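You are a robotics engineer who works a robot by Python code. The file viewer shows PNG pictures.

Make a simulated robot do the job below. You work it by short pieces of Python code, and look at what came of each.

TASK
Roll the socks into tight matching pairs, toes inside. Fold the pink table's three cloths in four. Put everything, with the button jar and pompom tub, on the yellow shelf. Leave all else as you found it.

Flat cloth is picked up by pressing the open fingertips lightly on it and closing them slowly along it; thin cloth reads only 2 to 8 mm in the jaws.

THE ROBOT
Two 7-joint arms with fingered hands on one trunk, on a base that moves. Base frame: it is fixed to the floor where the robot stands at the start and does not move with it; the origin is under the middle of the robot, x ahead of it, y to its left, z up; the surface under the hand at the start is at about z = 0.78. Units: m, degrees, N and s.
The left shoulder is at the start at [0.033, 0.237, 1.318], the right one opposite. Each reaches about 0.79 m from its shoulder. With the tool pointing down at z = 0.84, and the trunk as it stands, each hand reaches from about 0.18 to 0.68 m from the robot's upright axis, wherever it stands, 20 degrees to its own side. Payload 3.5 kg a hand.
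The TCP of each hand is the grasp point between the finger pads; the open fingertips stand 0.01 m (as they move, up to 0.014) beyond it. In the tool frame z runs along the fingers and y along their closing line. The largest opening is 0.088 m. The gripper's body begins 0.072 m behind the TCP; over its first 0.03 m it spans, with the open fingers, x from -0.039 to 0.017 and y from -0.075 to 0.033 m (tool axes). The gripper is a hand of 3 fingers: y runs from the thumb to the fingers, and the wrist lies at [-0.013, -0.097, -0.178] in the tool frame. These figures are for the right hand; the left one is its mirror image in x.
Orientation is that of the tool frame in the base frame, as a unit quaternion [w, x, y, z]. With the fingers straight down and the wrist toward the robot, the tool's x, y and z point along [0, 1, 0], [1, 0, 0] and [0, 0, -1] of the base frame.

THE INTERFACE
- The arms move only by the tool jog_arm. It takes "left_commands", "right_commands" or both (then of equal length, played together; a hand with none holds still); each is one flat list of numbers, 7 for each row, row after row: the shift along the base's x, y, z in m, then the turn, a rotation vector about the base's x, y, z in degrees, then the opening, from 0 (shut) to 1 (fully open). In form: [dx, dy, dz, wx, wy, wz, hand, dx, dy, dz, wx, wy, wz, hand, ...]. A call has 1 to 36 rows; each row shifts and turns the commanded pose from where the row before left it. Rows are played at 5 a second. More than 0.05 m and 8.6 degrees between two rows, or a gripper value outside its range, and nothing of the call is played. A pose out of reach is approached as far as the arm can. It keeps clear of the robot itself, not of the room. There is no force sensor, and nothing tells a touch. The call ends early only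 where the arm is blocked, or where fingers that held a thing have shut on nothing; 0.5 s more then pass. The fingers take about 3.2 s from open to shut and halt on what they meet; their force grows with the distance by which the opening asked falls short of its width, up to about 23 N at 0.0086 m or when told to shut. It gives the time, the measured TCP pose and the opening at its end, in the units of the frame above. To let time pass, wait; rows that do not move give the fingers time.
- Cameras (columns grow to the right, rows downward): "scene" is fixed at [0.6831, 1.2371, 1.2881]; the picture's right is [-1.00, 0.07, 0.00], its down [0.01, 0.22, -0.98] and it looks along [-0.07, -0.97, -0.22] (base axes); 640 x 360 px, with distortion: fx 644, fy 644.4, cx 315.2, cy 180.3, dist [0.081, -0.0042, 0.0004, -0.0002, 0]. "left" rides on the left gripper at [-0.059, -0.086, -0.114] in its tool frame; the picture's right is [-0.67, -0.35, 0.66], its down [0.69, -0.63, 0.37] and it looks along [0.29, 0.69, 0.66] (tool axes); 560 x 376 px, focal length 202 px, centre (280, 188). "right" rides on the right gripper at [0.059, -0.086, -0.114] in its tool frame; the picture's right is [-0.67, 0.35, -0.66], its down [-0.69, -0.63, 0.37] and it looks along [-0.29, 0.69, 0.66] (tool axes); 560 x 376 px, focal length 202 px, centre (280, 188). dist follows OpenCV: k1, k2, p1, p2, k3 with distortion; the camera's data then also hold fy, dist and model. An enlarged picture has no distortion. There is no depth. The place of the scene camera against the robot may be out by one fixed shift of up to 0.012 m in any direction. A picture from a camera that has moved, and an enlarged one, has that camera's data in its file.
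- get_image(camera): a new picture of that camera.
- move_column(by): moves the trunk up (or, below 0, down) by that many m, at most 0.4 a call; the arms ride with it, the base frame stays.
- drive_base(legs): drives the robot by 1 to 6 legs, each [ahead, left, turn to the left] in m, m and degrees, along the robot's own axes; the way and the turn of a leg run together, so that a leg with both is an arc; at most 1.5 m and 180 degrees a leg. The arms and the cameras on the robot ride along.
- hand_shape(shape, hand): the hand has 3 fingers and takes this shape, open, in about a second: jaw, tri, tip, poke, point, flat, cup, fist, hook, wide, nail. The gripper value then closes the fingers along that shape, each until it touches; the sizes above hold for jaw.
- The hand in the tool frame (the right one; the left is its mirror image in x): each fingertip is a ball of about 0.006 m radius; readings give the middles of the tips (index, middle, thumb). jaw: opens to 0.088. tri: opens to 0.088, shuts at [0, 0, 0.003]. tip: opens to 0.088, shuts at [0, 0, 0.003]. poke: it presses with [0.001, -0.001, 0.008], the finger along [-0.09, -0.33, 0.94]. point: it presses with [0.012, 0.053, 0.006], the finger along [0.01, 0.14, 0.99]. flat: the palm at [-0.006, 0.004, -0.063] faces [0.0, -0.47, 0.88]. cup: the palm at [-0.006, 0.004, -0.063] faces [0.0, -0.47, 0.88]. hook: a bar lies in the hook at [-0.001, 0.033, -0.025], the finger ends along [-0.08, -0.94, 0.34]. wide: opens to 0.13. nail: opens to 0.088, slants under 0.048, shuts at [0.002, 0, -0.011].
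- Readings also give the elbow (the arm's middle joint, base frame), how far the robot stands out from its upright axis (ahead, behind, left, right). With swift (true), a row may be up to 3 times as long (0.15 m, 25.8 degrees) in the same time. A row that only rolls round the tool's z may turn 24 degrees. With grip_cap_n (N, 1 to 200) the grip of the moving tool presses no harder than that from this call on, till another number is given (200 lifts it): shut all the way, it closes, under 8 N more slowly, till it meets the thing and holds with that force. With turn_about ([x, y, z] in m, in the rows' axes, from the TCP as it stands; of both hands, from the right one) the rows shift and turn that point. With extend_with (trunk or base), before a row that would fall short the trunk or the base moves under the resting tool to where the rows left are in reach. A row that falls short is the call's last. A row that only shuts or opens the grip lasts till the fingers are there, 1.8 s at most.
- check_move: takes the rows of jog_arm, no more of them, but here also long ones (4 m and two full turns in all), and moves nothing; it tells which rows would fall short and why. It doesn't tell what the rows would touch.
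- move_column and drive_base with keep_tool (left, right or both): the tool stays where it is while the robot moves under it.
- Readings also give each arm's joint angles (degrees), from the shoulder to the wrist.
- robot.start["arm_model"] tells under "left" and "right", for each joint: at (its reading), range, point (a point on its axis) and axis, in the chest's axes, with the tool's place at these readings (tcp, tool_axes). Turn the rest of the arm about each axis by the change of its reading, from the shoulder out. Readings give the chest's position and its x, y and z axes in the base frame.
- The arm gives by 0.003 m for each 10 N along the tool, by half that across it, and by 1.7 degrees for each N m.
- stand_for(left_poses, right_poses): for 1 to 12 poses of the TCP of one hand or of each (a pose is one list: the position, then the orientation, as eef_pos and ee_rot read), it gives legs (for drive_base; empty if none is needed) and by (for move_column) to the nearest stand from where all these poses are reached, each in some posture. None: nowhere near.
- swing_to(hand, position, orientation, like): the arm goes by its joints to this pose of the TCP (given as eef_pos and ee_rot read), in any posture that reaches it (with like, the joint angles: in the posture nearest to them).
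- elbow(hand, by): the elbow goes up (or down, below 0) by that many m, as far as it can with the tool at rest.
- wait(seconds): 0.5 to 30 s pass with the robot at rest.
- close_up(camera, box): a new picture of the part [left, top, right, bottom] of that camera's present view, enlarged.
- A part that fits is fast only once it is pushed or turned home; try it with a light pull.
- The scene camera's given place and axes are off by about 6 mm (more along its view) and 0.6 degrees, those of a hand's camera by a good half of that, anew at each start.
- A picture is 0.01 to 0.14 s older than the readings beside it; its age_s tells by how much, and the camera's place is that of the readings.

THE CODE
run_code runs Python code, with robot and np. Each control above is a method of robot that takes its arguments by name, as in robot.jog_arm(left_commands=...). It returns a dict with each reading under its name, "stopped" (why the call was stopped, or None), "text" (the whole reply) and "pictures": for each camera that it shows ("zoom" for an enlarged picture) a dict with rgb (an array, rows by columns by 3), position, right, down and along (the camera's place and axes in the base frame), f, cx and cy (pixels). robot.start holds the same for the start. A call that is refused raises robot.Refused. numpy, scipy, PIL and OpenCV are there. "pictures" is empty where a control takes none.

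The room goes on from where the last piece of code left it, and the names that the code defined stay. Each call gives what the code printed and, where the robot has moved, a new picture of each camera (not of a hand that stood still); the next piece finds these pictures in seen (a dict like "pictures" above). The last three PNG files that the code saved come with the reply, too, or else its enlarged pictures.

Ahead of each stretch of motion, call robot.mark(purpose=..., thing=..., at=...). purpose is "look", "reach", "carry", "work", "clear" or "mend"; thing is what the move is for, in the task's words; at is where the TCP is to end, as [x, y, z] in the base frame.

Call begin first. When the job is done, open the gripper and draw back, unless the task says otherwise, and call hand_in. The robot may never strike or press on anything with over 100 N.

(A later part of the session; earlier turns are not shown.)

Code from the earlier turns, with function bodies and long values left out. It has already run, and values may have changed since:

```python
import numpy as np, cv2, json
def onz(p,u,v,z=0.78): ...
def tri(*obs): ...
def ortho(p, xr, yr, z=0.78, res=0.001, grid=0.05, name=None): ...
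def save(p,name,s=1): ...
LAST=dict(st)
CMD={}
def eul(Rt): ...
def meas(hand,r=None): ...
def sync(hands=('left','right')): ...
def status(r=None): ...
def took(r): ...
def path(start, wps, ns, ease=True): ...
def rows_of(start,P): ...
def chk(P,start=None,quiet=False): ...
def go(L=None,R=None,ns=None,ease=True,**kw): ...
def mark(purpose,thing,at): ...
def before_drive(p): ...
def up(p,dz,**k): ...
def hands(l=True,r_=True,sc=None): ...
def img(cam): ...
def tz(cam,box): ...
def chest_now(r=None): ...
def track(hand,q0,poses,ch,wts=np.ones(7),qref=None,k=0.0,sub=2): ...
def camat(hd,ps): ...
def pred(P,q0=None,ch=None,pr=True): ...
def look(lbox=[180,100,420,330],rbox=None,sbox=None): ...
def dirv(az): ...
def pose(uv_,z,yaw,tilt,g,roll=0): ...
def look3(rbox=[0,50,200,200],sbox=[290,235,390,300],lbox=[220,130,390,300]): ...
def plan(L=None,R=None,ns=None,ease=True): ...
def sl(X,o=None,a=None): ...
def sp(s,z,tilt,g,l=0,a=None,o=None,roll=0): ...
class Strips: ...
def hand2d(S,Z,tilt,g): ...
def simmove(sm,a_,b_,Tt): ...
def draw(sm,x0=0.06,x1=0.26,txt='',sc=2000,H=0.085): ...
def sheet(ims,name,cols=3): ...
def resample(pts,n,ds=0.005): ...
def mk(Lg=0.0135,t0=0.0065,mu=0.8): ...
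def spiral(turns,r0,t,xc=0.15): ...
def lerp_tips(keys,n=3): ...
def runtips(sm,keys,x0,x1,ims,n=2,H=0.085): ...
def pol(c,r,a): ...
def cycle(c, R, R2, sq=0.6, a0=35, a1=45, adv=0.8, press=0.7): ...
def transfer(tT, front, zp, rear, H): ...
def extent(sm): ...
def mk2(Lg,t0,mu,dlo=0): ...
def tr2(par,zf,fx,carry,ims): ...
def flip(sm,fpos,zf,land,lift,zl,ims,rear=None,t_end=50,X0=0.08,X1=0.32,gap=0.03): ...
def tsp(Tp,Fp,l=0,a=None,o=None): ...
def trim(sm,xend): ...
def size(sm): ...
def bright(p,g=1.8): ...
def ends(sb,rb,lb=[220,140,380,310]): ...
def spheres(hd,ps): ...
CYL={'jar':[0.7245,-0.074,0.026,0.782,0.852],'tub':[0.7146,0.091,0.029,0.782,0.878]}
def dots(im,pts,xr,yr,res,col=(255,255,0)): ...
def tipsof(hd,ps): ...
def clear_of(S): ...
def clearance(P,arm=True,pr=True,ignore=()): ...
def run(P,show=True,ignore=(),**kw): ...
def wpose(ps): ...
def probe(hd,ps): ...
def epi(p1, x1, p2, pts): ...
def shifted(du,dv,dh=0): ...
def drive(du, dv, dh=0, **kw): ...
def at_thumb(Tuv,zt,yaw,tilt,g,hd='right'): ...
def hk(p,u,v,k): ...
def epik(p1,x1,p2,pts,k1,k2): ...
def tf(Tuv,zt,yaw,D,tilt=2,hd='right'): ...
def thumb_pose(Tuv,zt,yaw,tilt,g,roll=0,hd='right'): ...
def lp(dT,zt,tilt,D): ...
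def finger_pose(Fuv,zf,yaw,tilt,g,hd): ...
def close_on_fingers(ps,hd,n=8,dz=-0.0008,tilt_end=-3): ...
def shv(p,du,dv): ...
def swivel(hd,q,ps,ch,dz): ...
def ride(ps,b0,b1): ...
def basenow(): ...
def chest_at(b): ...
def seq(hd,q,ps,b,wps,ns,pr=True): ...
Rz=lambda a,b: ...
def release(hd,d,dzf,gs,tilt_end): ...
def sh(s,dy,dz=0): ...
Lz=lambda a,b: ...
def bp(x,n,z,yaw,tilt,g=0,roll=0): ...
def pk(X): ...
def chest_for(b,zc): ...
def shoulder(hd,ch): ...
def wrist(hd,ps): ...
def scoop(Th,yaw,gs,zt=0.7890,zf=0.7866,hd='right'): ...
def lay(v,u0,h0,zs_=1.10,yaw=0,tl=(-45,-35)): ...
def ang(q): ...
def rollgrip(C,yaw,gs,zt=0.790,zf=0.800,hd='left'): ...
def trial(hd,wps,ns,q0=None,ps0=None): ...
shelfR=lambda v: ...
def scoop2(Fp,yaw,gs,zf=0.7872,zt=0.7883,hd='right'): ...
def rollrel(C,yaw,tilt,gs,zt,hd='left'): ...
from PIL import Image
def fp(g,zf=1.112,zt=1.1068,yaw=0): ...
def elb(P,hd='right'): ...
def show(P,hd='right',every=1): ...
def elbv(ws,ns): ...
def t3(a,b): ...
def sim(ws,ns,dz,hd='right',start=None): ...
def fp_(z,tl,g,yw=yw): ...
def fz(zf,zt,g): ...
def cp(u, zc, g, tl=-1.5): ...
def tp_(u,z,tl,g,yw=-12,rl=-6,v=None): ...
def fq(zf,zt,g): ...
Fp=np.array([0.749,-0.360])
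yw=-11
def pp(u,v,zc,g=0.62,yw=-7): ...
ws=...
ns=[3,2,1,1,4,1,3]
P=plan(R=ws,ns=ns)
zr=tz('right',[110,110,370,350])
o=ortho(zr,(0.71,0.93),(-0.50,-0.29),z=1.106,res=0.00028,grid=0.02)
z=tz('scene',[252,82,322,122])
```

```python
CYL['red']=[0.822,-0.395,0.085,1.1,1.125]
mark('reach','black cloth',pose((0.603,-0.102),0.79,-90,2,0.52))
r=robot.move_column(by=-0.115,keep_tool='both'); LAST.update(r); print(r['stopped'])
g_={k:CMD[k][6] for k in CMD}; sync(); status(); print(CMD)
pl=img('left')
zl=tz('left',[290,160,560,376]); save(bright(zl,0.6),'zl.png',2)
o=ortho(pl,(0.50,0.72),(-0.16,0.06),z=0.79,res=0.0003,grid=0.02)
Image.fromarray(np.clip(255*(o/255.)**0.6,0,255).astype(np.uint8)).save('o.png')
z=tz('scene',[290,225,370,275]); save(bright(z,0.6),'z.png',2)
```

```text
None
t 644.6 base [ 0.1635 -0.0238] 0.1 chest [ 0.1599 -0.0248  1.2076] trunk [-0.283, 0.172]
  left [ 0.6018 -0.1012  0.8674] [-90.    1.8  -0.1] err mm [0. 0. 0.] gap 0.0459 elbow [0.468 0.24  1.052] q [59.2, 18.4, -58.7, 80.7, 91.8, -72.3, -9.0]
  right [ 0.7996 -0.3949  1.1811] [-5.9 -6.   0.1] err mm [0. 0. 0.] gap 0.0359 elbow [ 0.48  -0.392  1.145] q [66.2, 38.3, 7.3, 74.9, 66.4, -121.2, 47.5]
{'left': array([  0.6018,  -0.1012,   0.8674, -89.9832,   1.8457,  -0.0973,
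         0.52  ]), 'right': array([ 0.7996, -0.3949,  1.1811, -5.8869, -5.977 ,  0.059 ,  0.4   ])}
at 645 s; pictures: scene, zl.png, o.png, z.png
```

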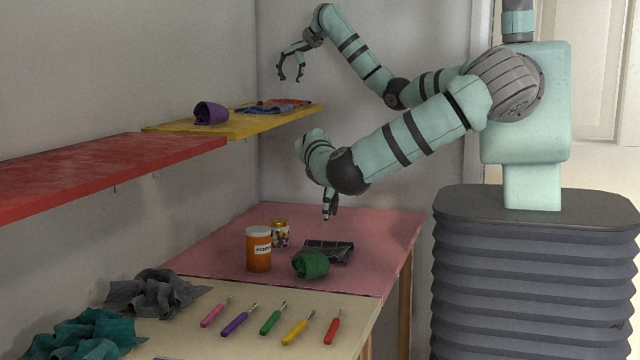

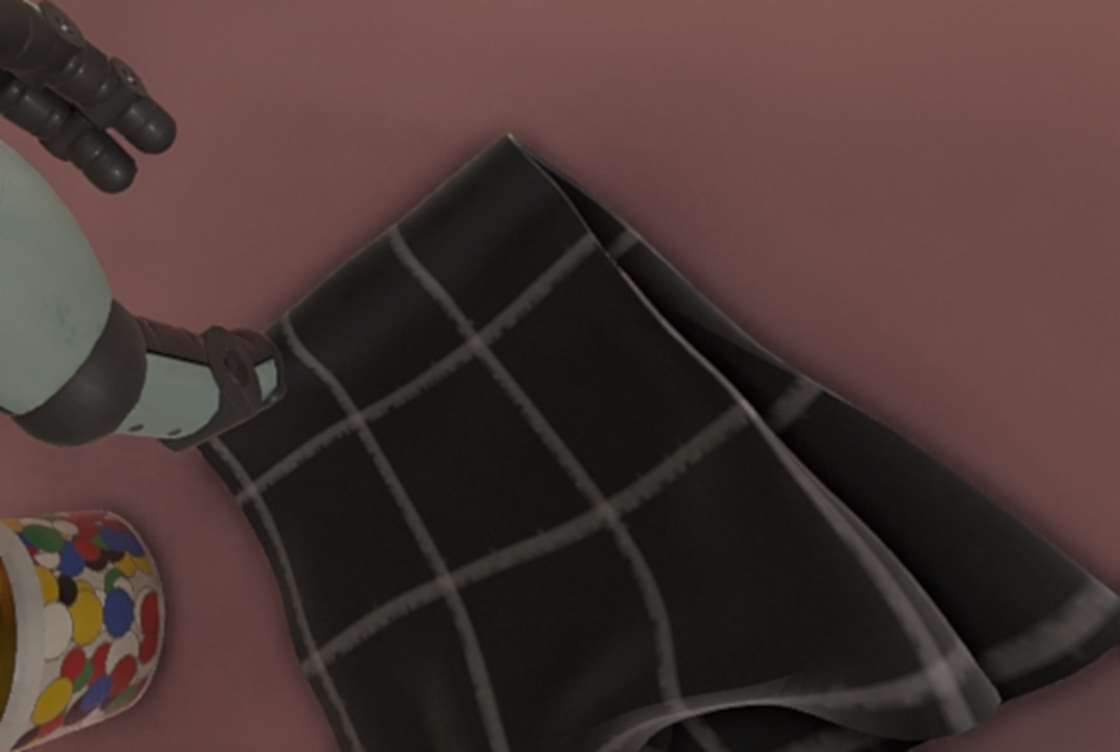

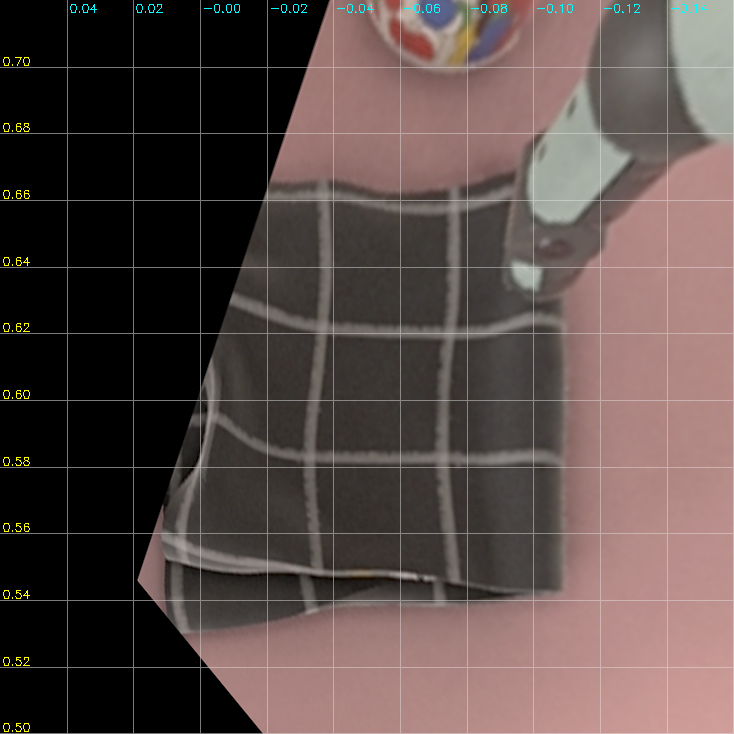

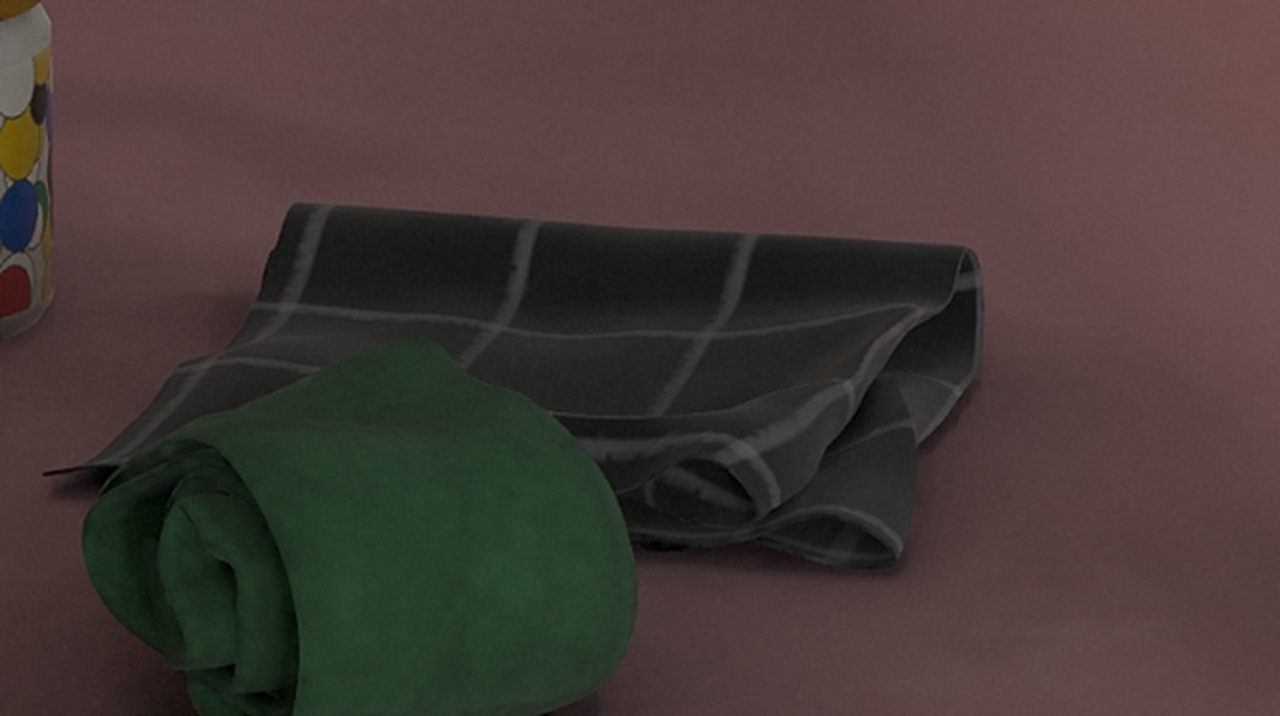

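```python
Tb=np.array([0.604,-0.070])
sc=scoop(Tb,-90,[.54,.47,.40,.34,.28,.22],hd='left')
for s in sc: print(np.round(s,4),np.round(tipsof('left',s),4).tolist())
ws=[up(sc[0],0.03),sc[0]]+list(sc[1:])
ns=[2,3]+[1]*5
mark('reach','black cloth',sc[-1])
P=plan(L=ws,ns=ns); pred(P); clearance(P,ignore=('black',))
run(P,ignore=('black',),grip_cap_n=9)
zl=tz('left',[200,130,440,330]); save(bright(zl,0.5),'zl.png',2)
z=tz('scene',[295,222,365,268]); save(bright(z,0.6),'z.png',2)
```

```text
[  0.604   -0.0998   0.7903 -90.       1.3478   0.       0.54  ] [[0.597, -0.1295, 0.7866], [0.615, -0.1295, 0.7866], [0.604, -0.07, 0.789]]
[  0.604   -0.0967   0.7903 -90.       1.5034   0.       0.47  ] [[0.597, -0.1233, 0.7866], [0.615, -0.1233, 0.7866], [0.604, -0.07, 0.789]]
[  0.604   -0.0936   0.7903 -90.       1.6997   0.       0.4   ] [[0.597, -0.1171, 0.7866], [0.615, -0.1171, 0.7866], [0.604, -0.07, 0.789]]
[  0.604   -0.091    0.7903 -90.       1.9139   0.       0.34  ] [[0.597, -0.1119, 0.7866], [0.615, -0.1119, 0.7866], [0.604, -0.07, 0.789]]
[  0.604   -0.0884   0.7903 -90.       2.1898   0.       0.28  ] [[0.597, -0.1066, 0.7866], [0.615, -0.1066, 0.7866], [0.604, -0.07, 0.789]]
[  0.604   -0.0858   0.7903 -90.       2.5587   0.       0.22  ] [[0.597, -0.1013, 0.7866], [0.615, -0.1013, 0.7866], [0.604, -0.07, 0.789]]
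left end q [ 53.  15. -60.  70.  88. -66. -22.] max err 0.0 elbow end [0.45 0.23 1.02] elbow v min 0.219 z min 1.02 wrist end [0.62 0.   0.97]
left clear {'black': (-0.013, 9), 'table(body)': (0.04, 4)} elbow end [0.45 0.23 1.02] q [ 53.  15. -60.  70.  88. -66. -22.] ikerr 0.0
t 647.1 base [ 0.1635 -0.0238] 0.1 chest [ 0.1601 -0.0247  1.2076] trunk [-0.283, 0.172]
  left [ 0.6043 -0.0856  0.7895] [-89.9   2.5   0. ] err mm [ 0.3  0.2 -0.8] gap 0.0211 elbow [0.445 0.233 1.021] q [52.9, 15.3, -59.6, 70.7, 88.0, -65.5, -21.6]
  right [ 0.8    -0.3948  1.18  ] [-5.9 -6.   0.1] err mm [ 0.5  0.2 -1.1] gap 0.0359 elbow [ 0.478 -0.391  1.145] q [66.2, 38.3, 7.3, 74.8, 66.4, -121.0, 47.4]
at 647 s; pictures: scene, left, zl.png, z.png
```

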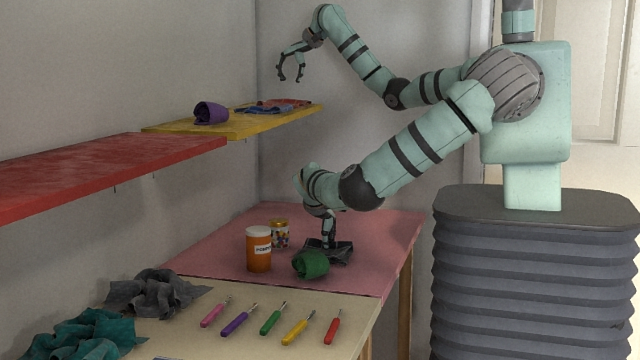

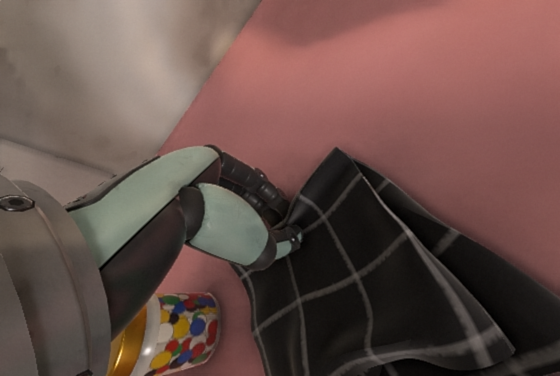

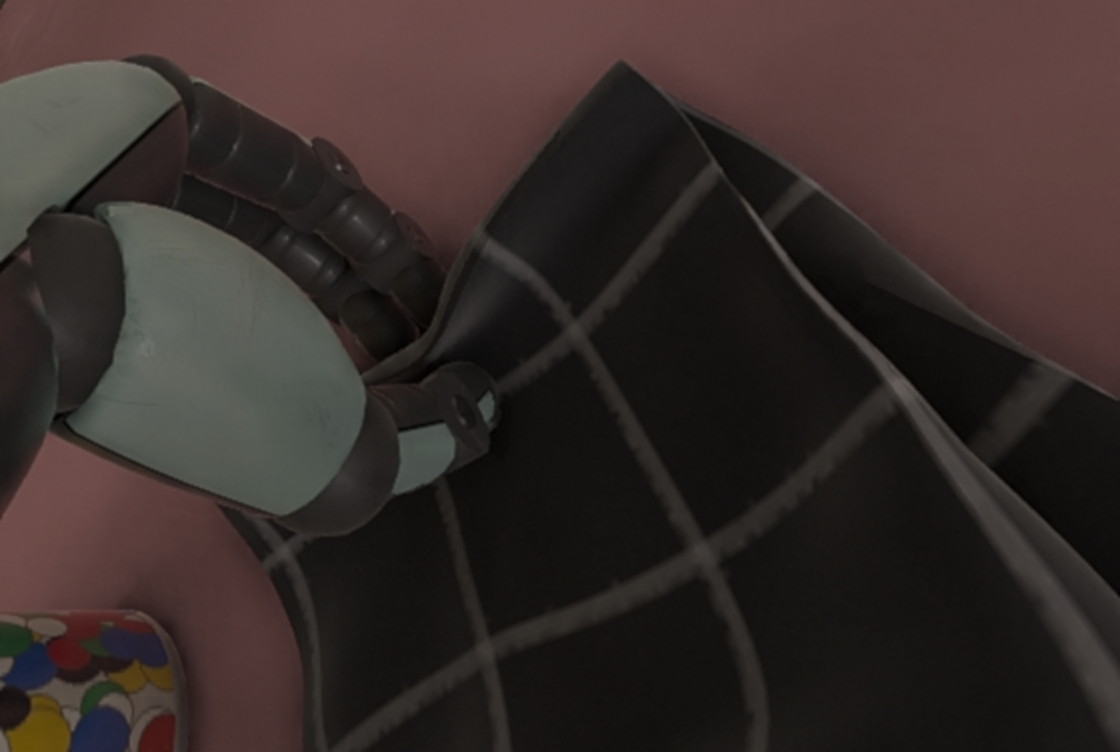

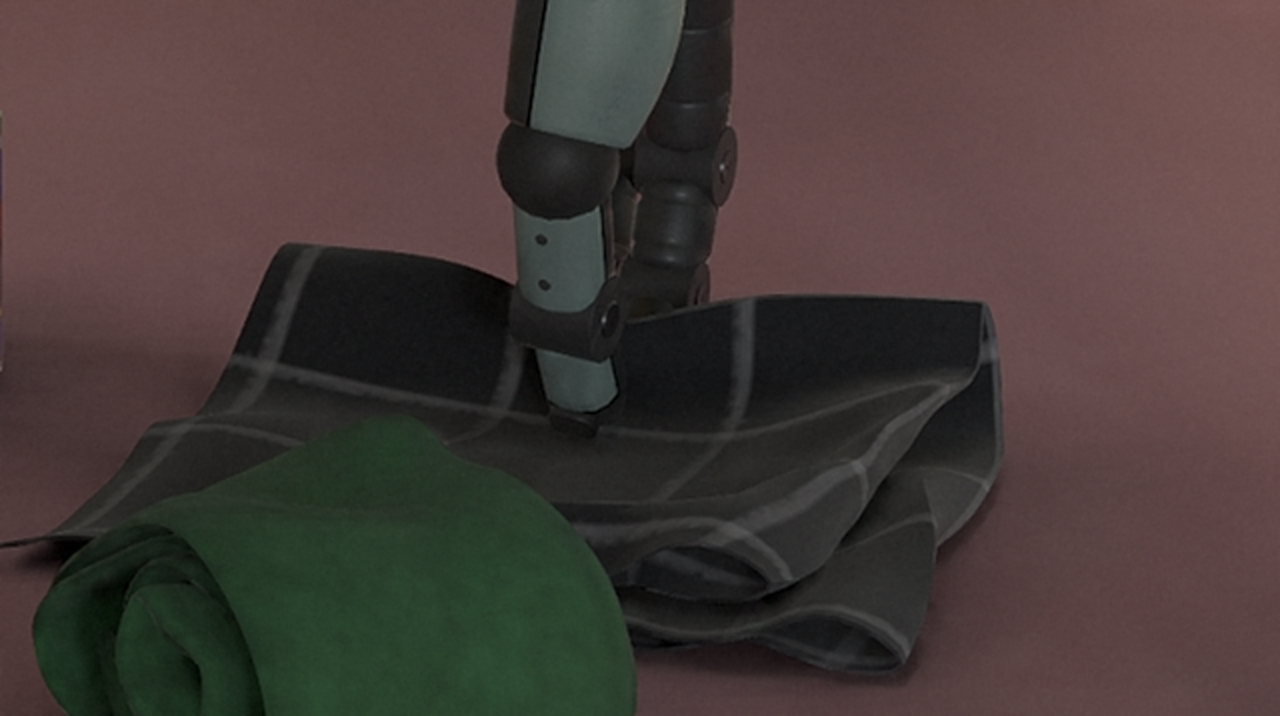

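```python
print('rim',tri(hk(z,745,297,2),hk(zl,478,233,2)), 'line2 x',tri(hk(z,735,435,2),hk(zl,573,330,2)))
ws=[thumb_pose(Tb,0.7894,-90,4.5,0.15,0,'left')]
print(np.round(tipsof('left',ws[0]),4))
P=plan(L=ws,ns=[1]); run(P,ignore=('black',),show=False)
zl=tz('left',[230,160,370,280]); save(bright(zl,0.5),'zl.png',2)
z=tz('scene',[295,222,365,268]); save(bright(z,0.6),'z.png',2)
```

```text
rim (array([ 0.581 , -0.0923,  0.8039]), [0.0002, 0.0002]) line2 x (array([ 0.58  , -0.0758,  0.7867]), [0.0015, 0.0015])
[[ 0.597  -0.095   0.7864]
 [ 0.615  -0.095   0.7864]
 [ 0.604  -0.07    0.7894]]
at 648 s; pictures: scene, left, zl.png, z.png
```

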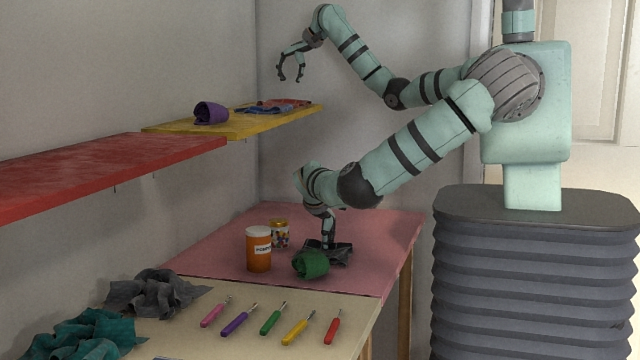

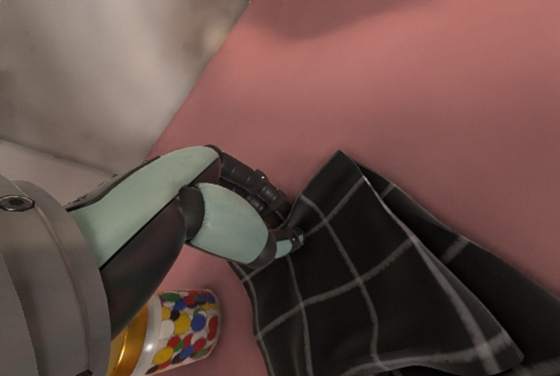

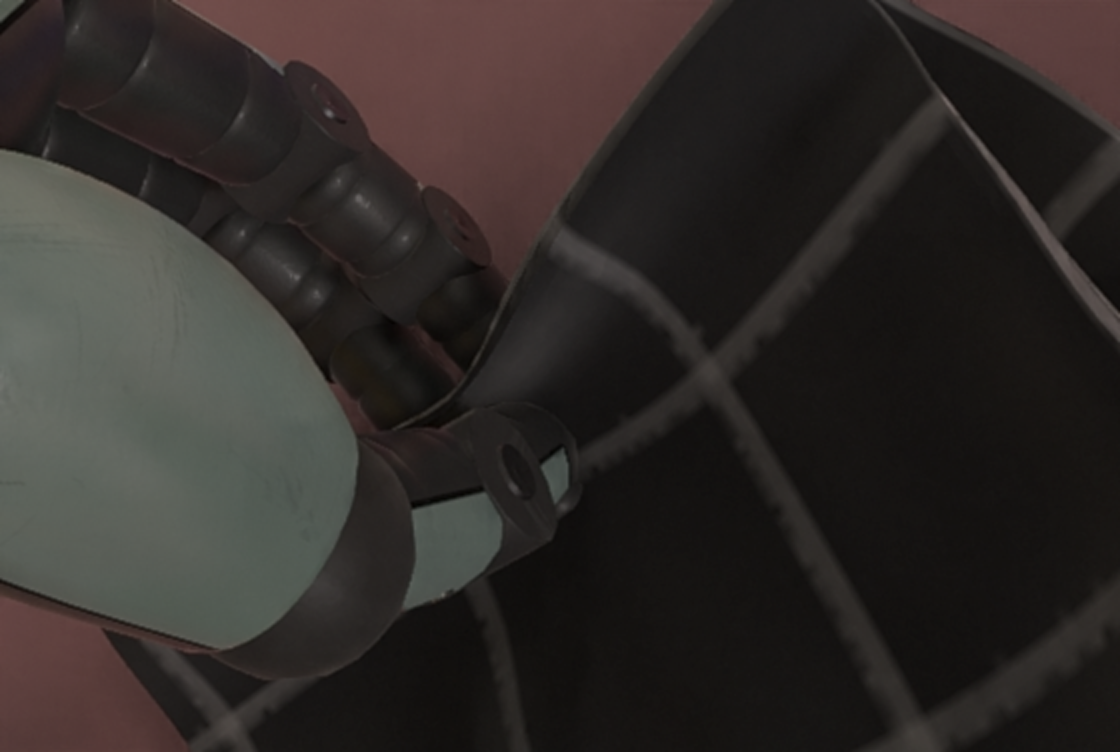

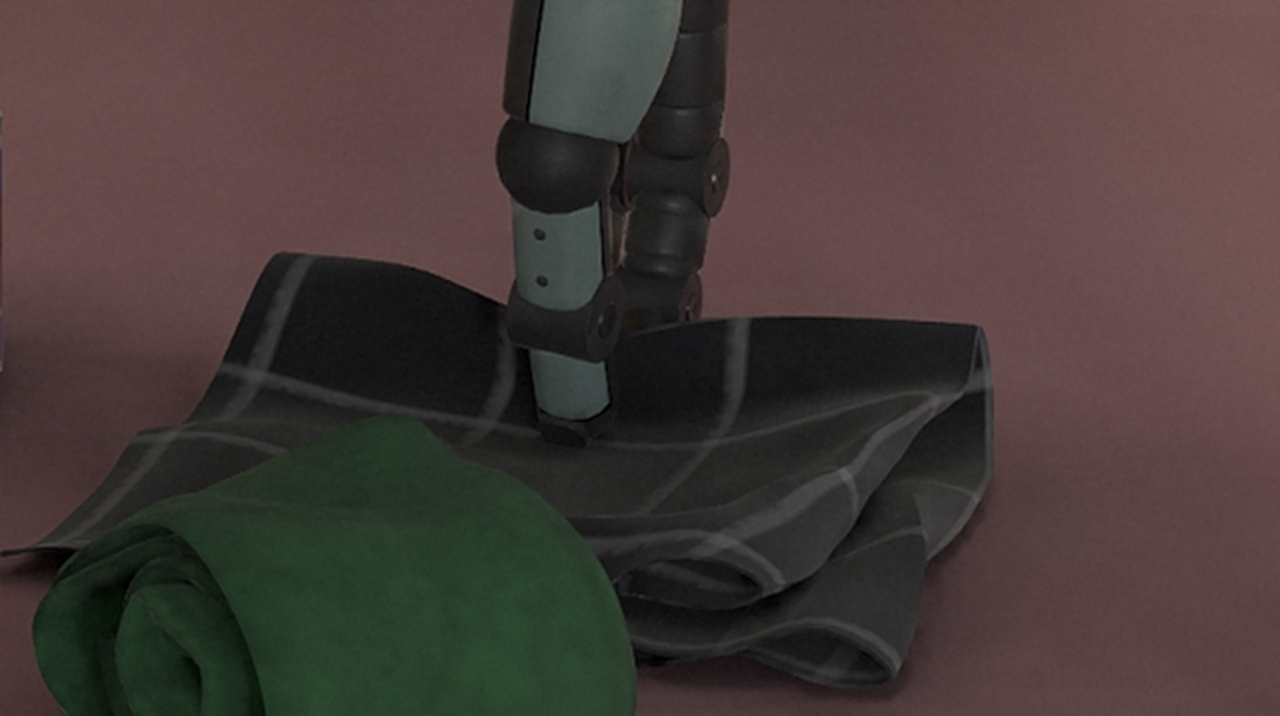

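```python
status(); print(LAST['left_fingertips'])
z0=tz('scene',[290,225,370,275]); save(bright(z0,0.5),'z0.png',2)
for n,a,b,zz in [('lower end',(895,567),None,0.782),('upper end',(765,527),None,0.786),('far corner',(45,472),None,0.786)]:
    print(n,'before',np.round(onz(z0,a[0]/2,a[1]/2,zz),4))
z1=tz('scene',[335,236,360,266]); save(bright(z1,0.45),'z1.png',2)
```

```text
t 648.0 base [ 0.1635 -0.0238] 0.1 chest [ 0.1599 -0.025   1.2076] trunk [-0.283, 0.172]
  left [ 0.6045 -0.0829  0.7899] [-89.9   4.5  -0.1] err mm [ 0.5 -0.2 -0.5] gap 0.0116 elbow [0.448 0.231 1.024] q [53.9, 15.2, -60.4, 70.5, 87.8, -67.0, -19.7]
  right [ 0.7999 -0.3949  1.1799] [-5.9 -6.   0.1] err mm [ 0.3  0.  -1.2] gap 0.0359 elbow [ 0.478 -0.391  1.145] q [66.2, 38.3, 7.3, 74.8, 66.3, -120.9, 47.4]
[[-0.0052, 0.0103, 0.002], [0.0096, 0.011, 0.0008], [-0.0011, -0.0067, 0.0009]]
lower end before [0.5294 0.0065 0.782 ]
upper end before [0.5515 0.0046 0.786 ]
far corner before [0.6722 0.0112 0.786 ]
at 649 s; pictures: z0.png, z1.png
```

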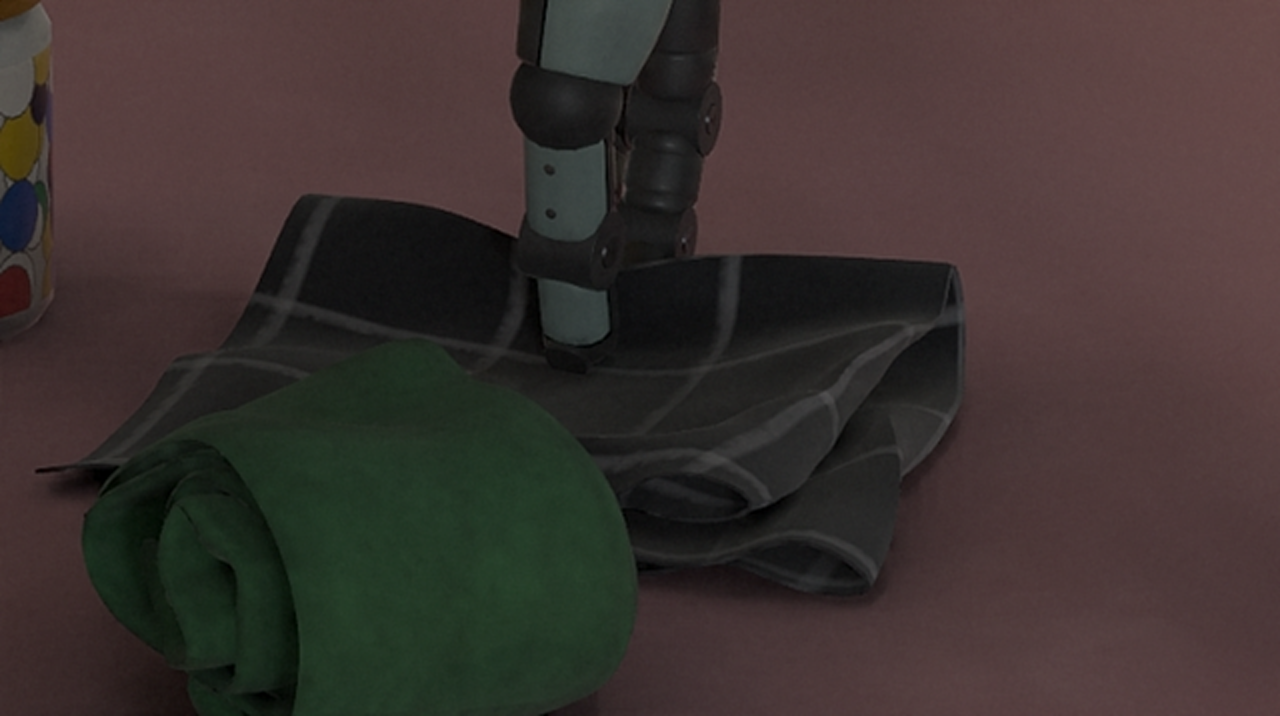

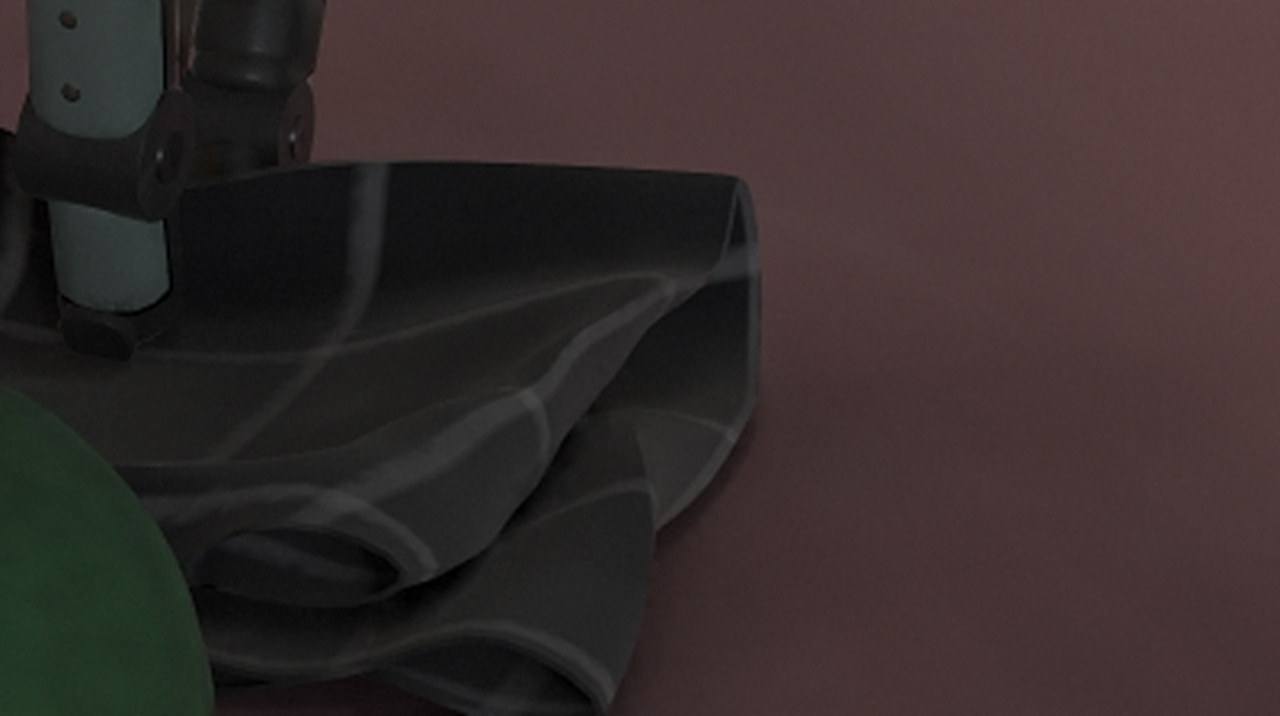

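```python
def pb(u,zc,v=-0.047,g=0.5): return pose((u,v),zc+0.0025,-90,0,g)
ws=[thumb_pose(Tb,0.7892,-90,0,0.30,0,'left'),thumb_pose(Tb,0.7905,-90,-3,0.46,0,'left'),pb(0.598,0.818,-0.085),pb(0.588,0.815),pb(0.588,0.7878),pb(0.563,0.7878)]
print(np.round(tipsof('left',ws[-1]),4))
ns=[1,1,2,2,3,3]
mark('carry','black cloth',pb(0.44,0.7878))
P=plan(L=ws,ns=ns); pred(P); clearance(P,ignore=('black',))
run(P,ignore=('black',))
zl=tz('left',[200,100,560,376]); save(bright(zl,0.5),'zl.png',2)
z=tz('scene',[300,228,380,278]); save(bright(z,0.5),'z.png',2)
```

```text
[[ 0.556  -0.075   0.7873]
 [ 0.574  -0.075   0.7873]
 [ 0.563  -0.019   0.7883]]
left end q [ 46.  25. -60.  86.  85. -64. -18.] max err 0.0 elbow end [0.42 0.29 1.01] elbow v min 0.232 z min 1.005 wrist end [0.58 0.05 0.97]
left clear {'green': (0.043, 8), 'black': (-0.014, 1), 'table(body)': (0.039, 8)} elbow end [0.42 0.29 1.01] q [ 46.  25. -60.  86.  85. -64. -18.] ikerr 0.0
t 652.1 base [ 0.1635 -0.0238] 0.1 chest [ 0.1597 -0.0244  1.2076] trunk [-0.283, 0.172]
  left [ 0.5639 -0.0468  0.7913] [-89.7  -0.1   0.2] err mm [0.9 0.2 1. ] gap 0.044 elbow [0.42  0.292 1.006] q [45.5, 25.1, -59.6, 87.4, 84.8, -64.2, -17.6]
  right [ 0.7998 -0.3944  1.18  ] [-5.9 -6.   0.1] err mm [ 0.2  0.5 -1.1] gap 0.0359 elbow [ 0.479 -0.391  1.145] q [66.2, 38.3, 7.3, 74.7, 66.3, -120.9, 47.4]
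at 652 s; pictures: scene, left, zl.png, z.png
```

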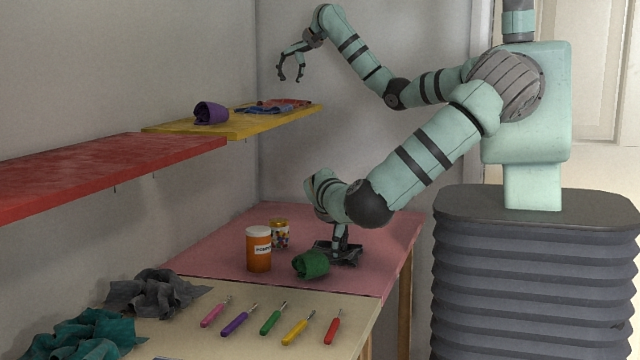

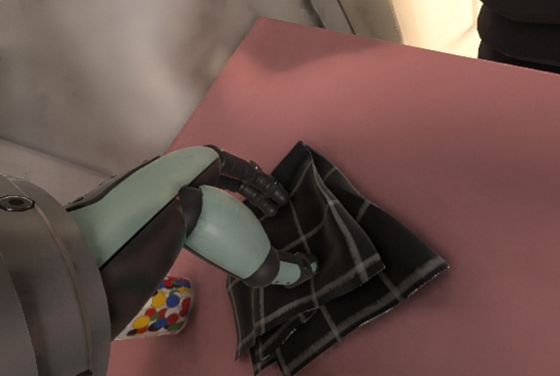

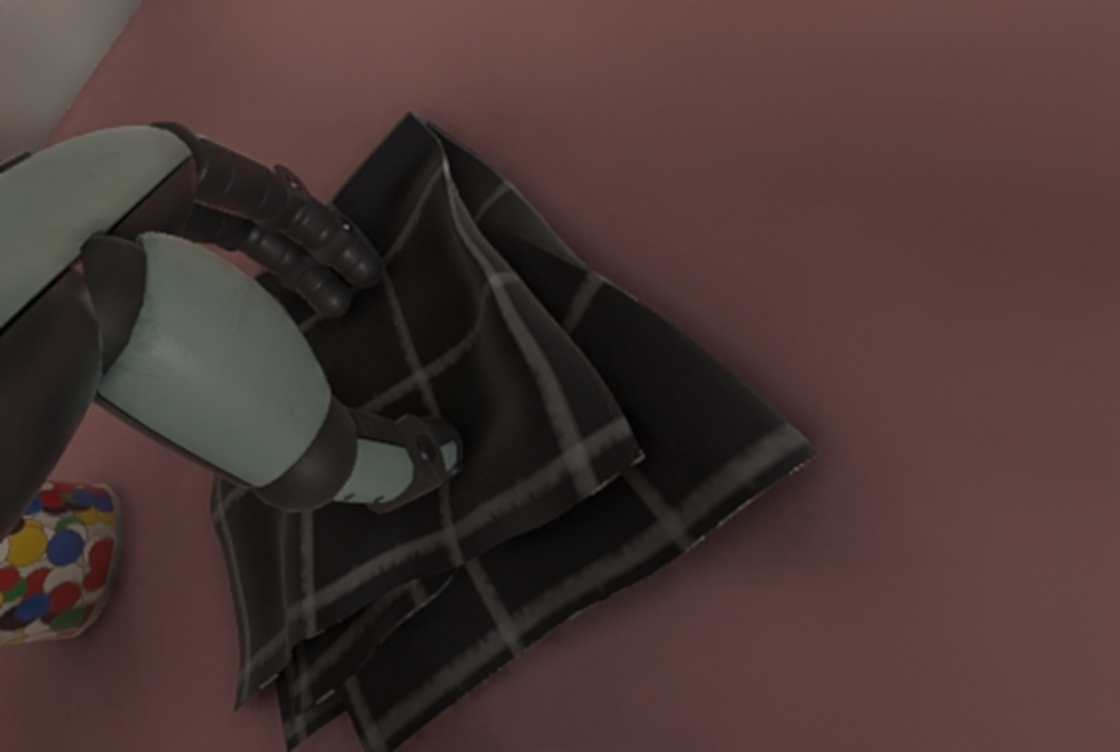

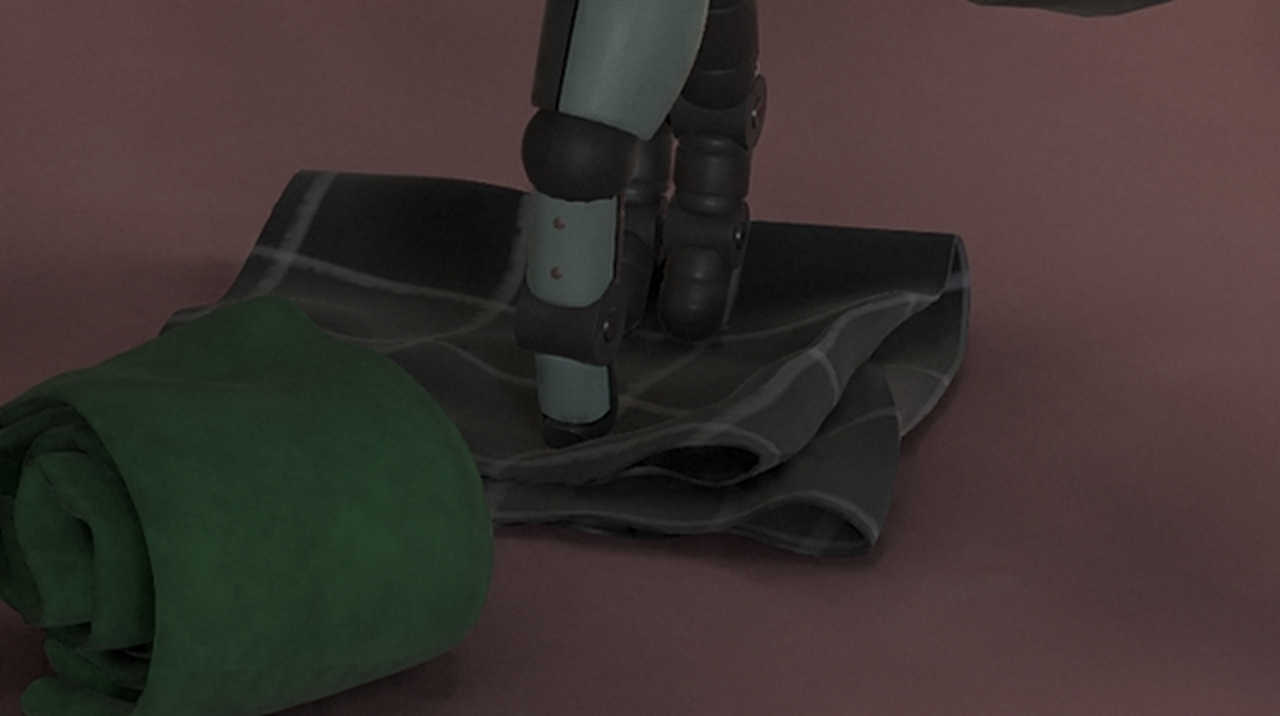

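```python
pl=img('left')
zl=tz('left',[190,120,480,376])
o=ortho(pl,(0.48,0.68),(-0.13,0.07),z=0.785,res=0.00025,grid=0.02)
Image.fromarray(np.clip(255*(o/255.)**0.5,0,255).astype(np.uint8)).save('o.png')
zl2=tz('left',[220,290,340,376]); save(bright(zl2,0.45),'zl.png',2)
```

```text
at 652 s; pictures: o.png, zl.png
```

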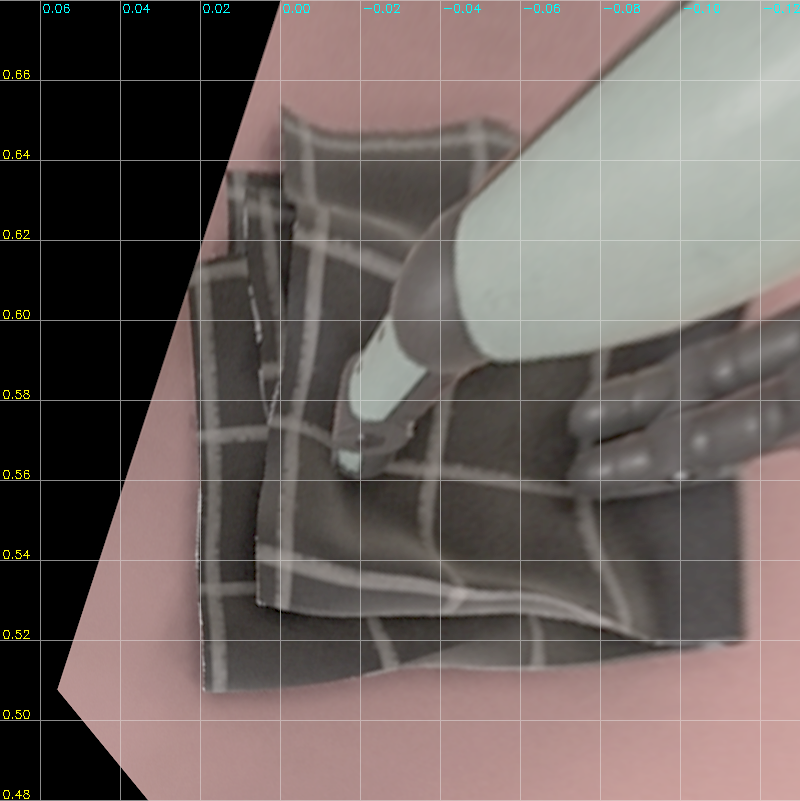

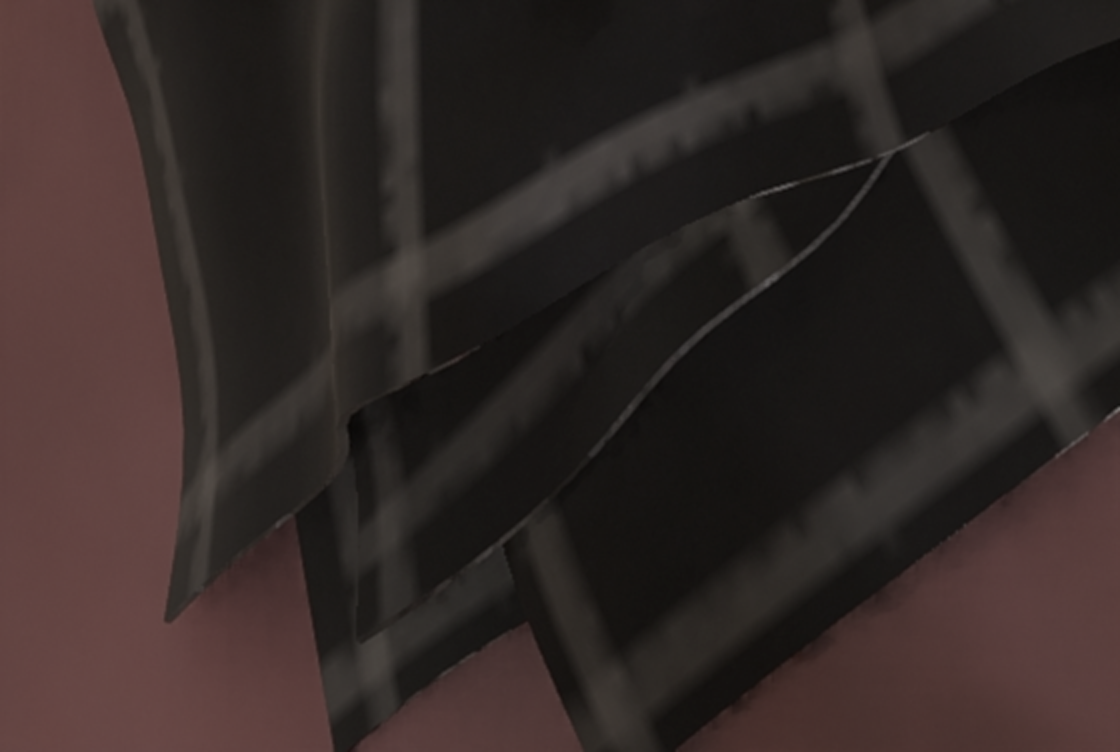

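```python
ws=[thumb_pose((0.563,-0.019),0.7915,-90,-12,0.45,0,'left'),thumb_pose((0.541,-0.011),0.7915,-90,-12,0.45,0,'left')]
for w in ws: print(np.round(tipsof('left',w),4).tolist())
mark('work','black cloth',ws[-1])
P=plan(L=ws,ns=[2,4]); pred(P); run(P,ignore=('black',))
pl=img('left')
o=ortho(pl,(0.48,0.68),(-0.13,0.07),z=0.785,res=0.00025,grid=0.02)
Image.fromarray(np.clip(255*(o/255.)**0.5,0,255).astype(np.uint8)).save('o.png')
z=tz('scene',[305,230,385,280]); save(bright(z,0.5),'z.png',2)
```

```text
[[0.556, -0.0697, 0.8013], [0.574, -0.0697, 0.8013], [0.563, -0.019, 0.7915]]
[[0.534, -0.0617, 0.8013], [0.552, -0.0617, 0.8013], [0.541, -0.011, 0.7915]]
left end q [ 37.  30. -55.  93.  91. -56. -31.] max err 0.0 elbow end [0.38 0.32 0.99] elbow v min 0.301 z min 0.987 wrist end [0.55 0.1  0.95]
time_s: 653.1
left_eef_pos: [0.5085, -0.2311, 0.7987]
left_ee_rot: [0.104, 0.979, -0.175, -0.017]
left_finger_gap: 0.0381
left_shape: jaw
left_fingertips: [[-0.0046, 0.0259, 0.0025], [0.0091, 0.0268, 0.0029], [-0.0003, -0.0258, 0.0018]]
left_joint angles: [38.4, 28.4, -54.0, 89.9, 92.8, -56.8, -33.0]
left_elbow: [0.476, 0.162, 0.99]
right_eef_pos: [0.6133, -0.6475, 1.1801]
right_ee_rot: [0.044, 0.848, 0.528, 0.028]
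right_finger_gap: 0.0359
right_shape: jaw
right_fingertips: [[0.005, 0.0231, 0.0024], [-0.0093, 0.0224, 0.0023], [-0.0003, -0.0238, 0.0025]]
right_joint angles: [66.2, 38.3, 7.3, 74.8, 66.3, -120.9, 47.4]
right_elbow: [0.313, -0.533, 1.145]
left joints allow a turn about the tool's z of: [220.0, -100.0]
trunk travel left (down, up): [-0.283, 0.171]
robot x, y, heading: [0.1451, -0.0791, -20.2]
stands out: [0.69, 0.26, 0.41, 0.44]
chest position: [0.1413, -0.0783, 1.2076]
chest axes: [[0.9361, -0.3421, -0.0821], [0.3433, 0.9392, 0.0008], [0.0768, -0.0289, 0.9966]]
stopped in row 4 (left hand): the held thing left the tool; the commanded pose is now the measured one
STOPPED: stopped in row 4 (left hand): the held thing left the tool; the commanded pose is now the measured one
t 653.1 base [ 0.1635 -0.0238] 0.1 chest [ 0.1597 -0.0244  1.2076] trunk [-0.283, 0.171]
  left [ 0.5571 -0.0403  0.7987] [-90.  -12.1   0.2] err mm [16.1 -4.5 -0.1] gap 0.0381 elbow [0.39  0.317 0.99 ] q [38.4, 28.4, -54.0, 89.9, 92.8, -56.8, -33.0]
  right [ 0.7998 -0.3945  1.1801] [-5.9 -6.   0.1] err mm [ 0.3  0.4 -1. ] gap 0.0359 elbow [ 0.478 -0.391  1.145] q [66.2, 38.3, 7.3, 74.8, 66.3, -120.9, 47.4]
Traceback (most recent call last):
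  File "code386", line 4, in <module>
    P=plan(L=ws,ns=[2,4]); pred(P); run(P,ignore=('black',))
                                    ~~~^^^^^^^^^^^^^^^^^^^^^
  File "code79", line 38, in run
    return _run(P,show=show,**kw)
  File "code10", line 69, in run
    sync(list(P)); raise RuntimeError('stopped: '+str(r['stopped']))
                   ^^^^^^^^^^^^^^^^^^^^^^^^^^^^^^^^^^^^^^^^^^^^^^^^^
RuntimeError: stopped: stopped in row 4 (left hand): the held thing left the tool; the commanded pose is now the measured one
at 653 s; pictures: scene, left
```

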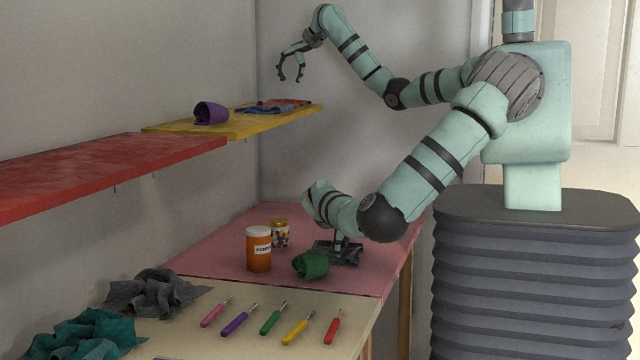

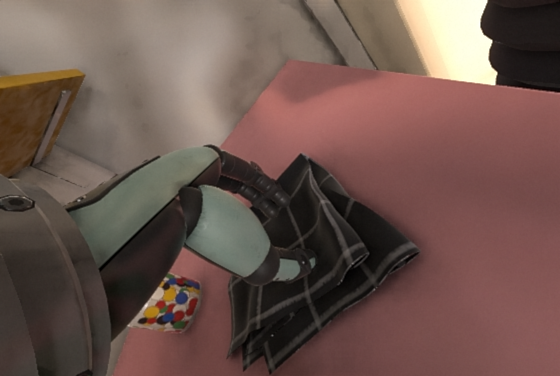

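```python
print(CMD['left'])
ws=[thumb_pose((0.541,-0.011),0.7915,-90,-12,0.45,0,'left')]
P=plan(L=ws,ns=[3]); run(P,ignore=('black',))
pl=img('left')
o=ortho(pl,(0.48,0.68),(-0.13,0.07),z=0.785,res=0.00025,grid=0.02)
Image.fromarray(np.clip(255*(o/255.)**0.5,0,255).astype(np.uint8)).save('o.png')
z=tz('scene',[305,230,385,280]); save(bright(z,0.5),'z.png',2)
```

```text
[  0.5571  -0.0403   0.7987 -89.9889 -12.0958   0.1824   0.45  ]
t 654.1 base [ 0.1635 -0.0238] 0.1 chest [ 0.1597 -0.0241  1.2076] trunk [-0.283, 0.171]
  left [ 0.5411 -0.0361  0.7988] [-90.  -12.    0.2] err mm [ 0.1 -0.3 -0. ] gap 0.0389 elbow [0.381 0.327 0.987] q [36.6, 30.0, -54.6, 93.9, 90.4, -56.3, -30.6]
  right [ 0.7998 -0.3942  1.1801] [-5.9 -6.   0.1] err mm [ 0.3  0.7 -1. ] gap 0.0359 elbow [ 0.479 -0.391  1.145] q [66.2, 38.3, 7.3, 74.7, 66.3, -120.9, 47.4]
at 654 s; pictures: scene, left, o.png, z.png
```

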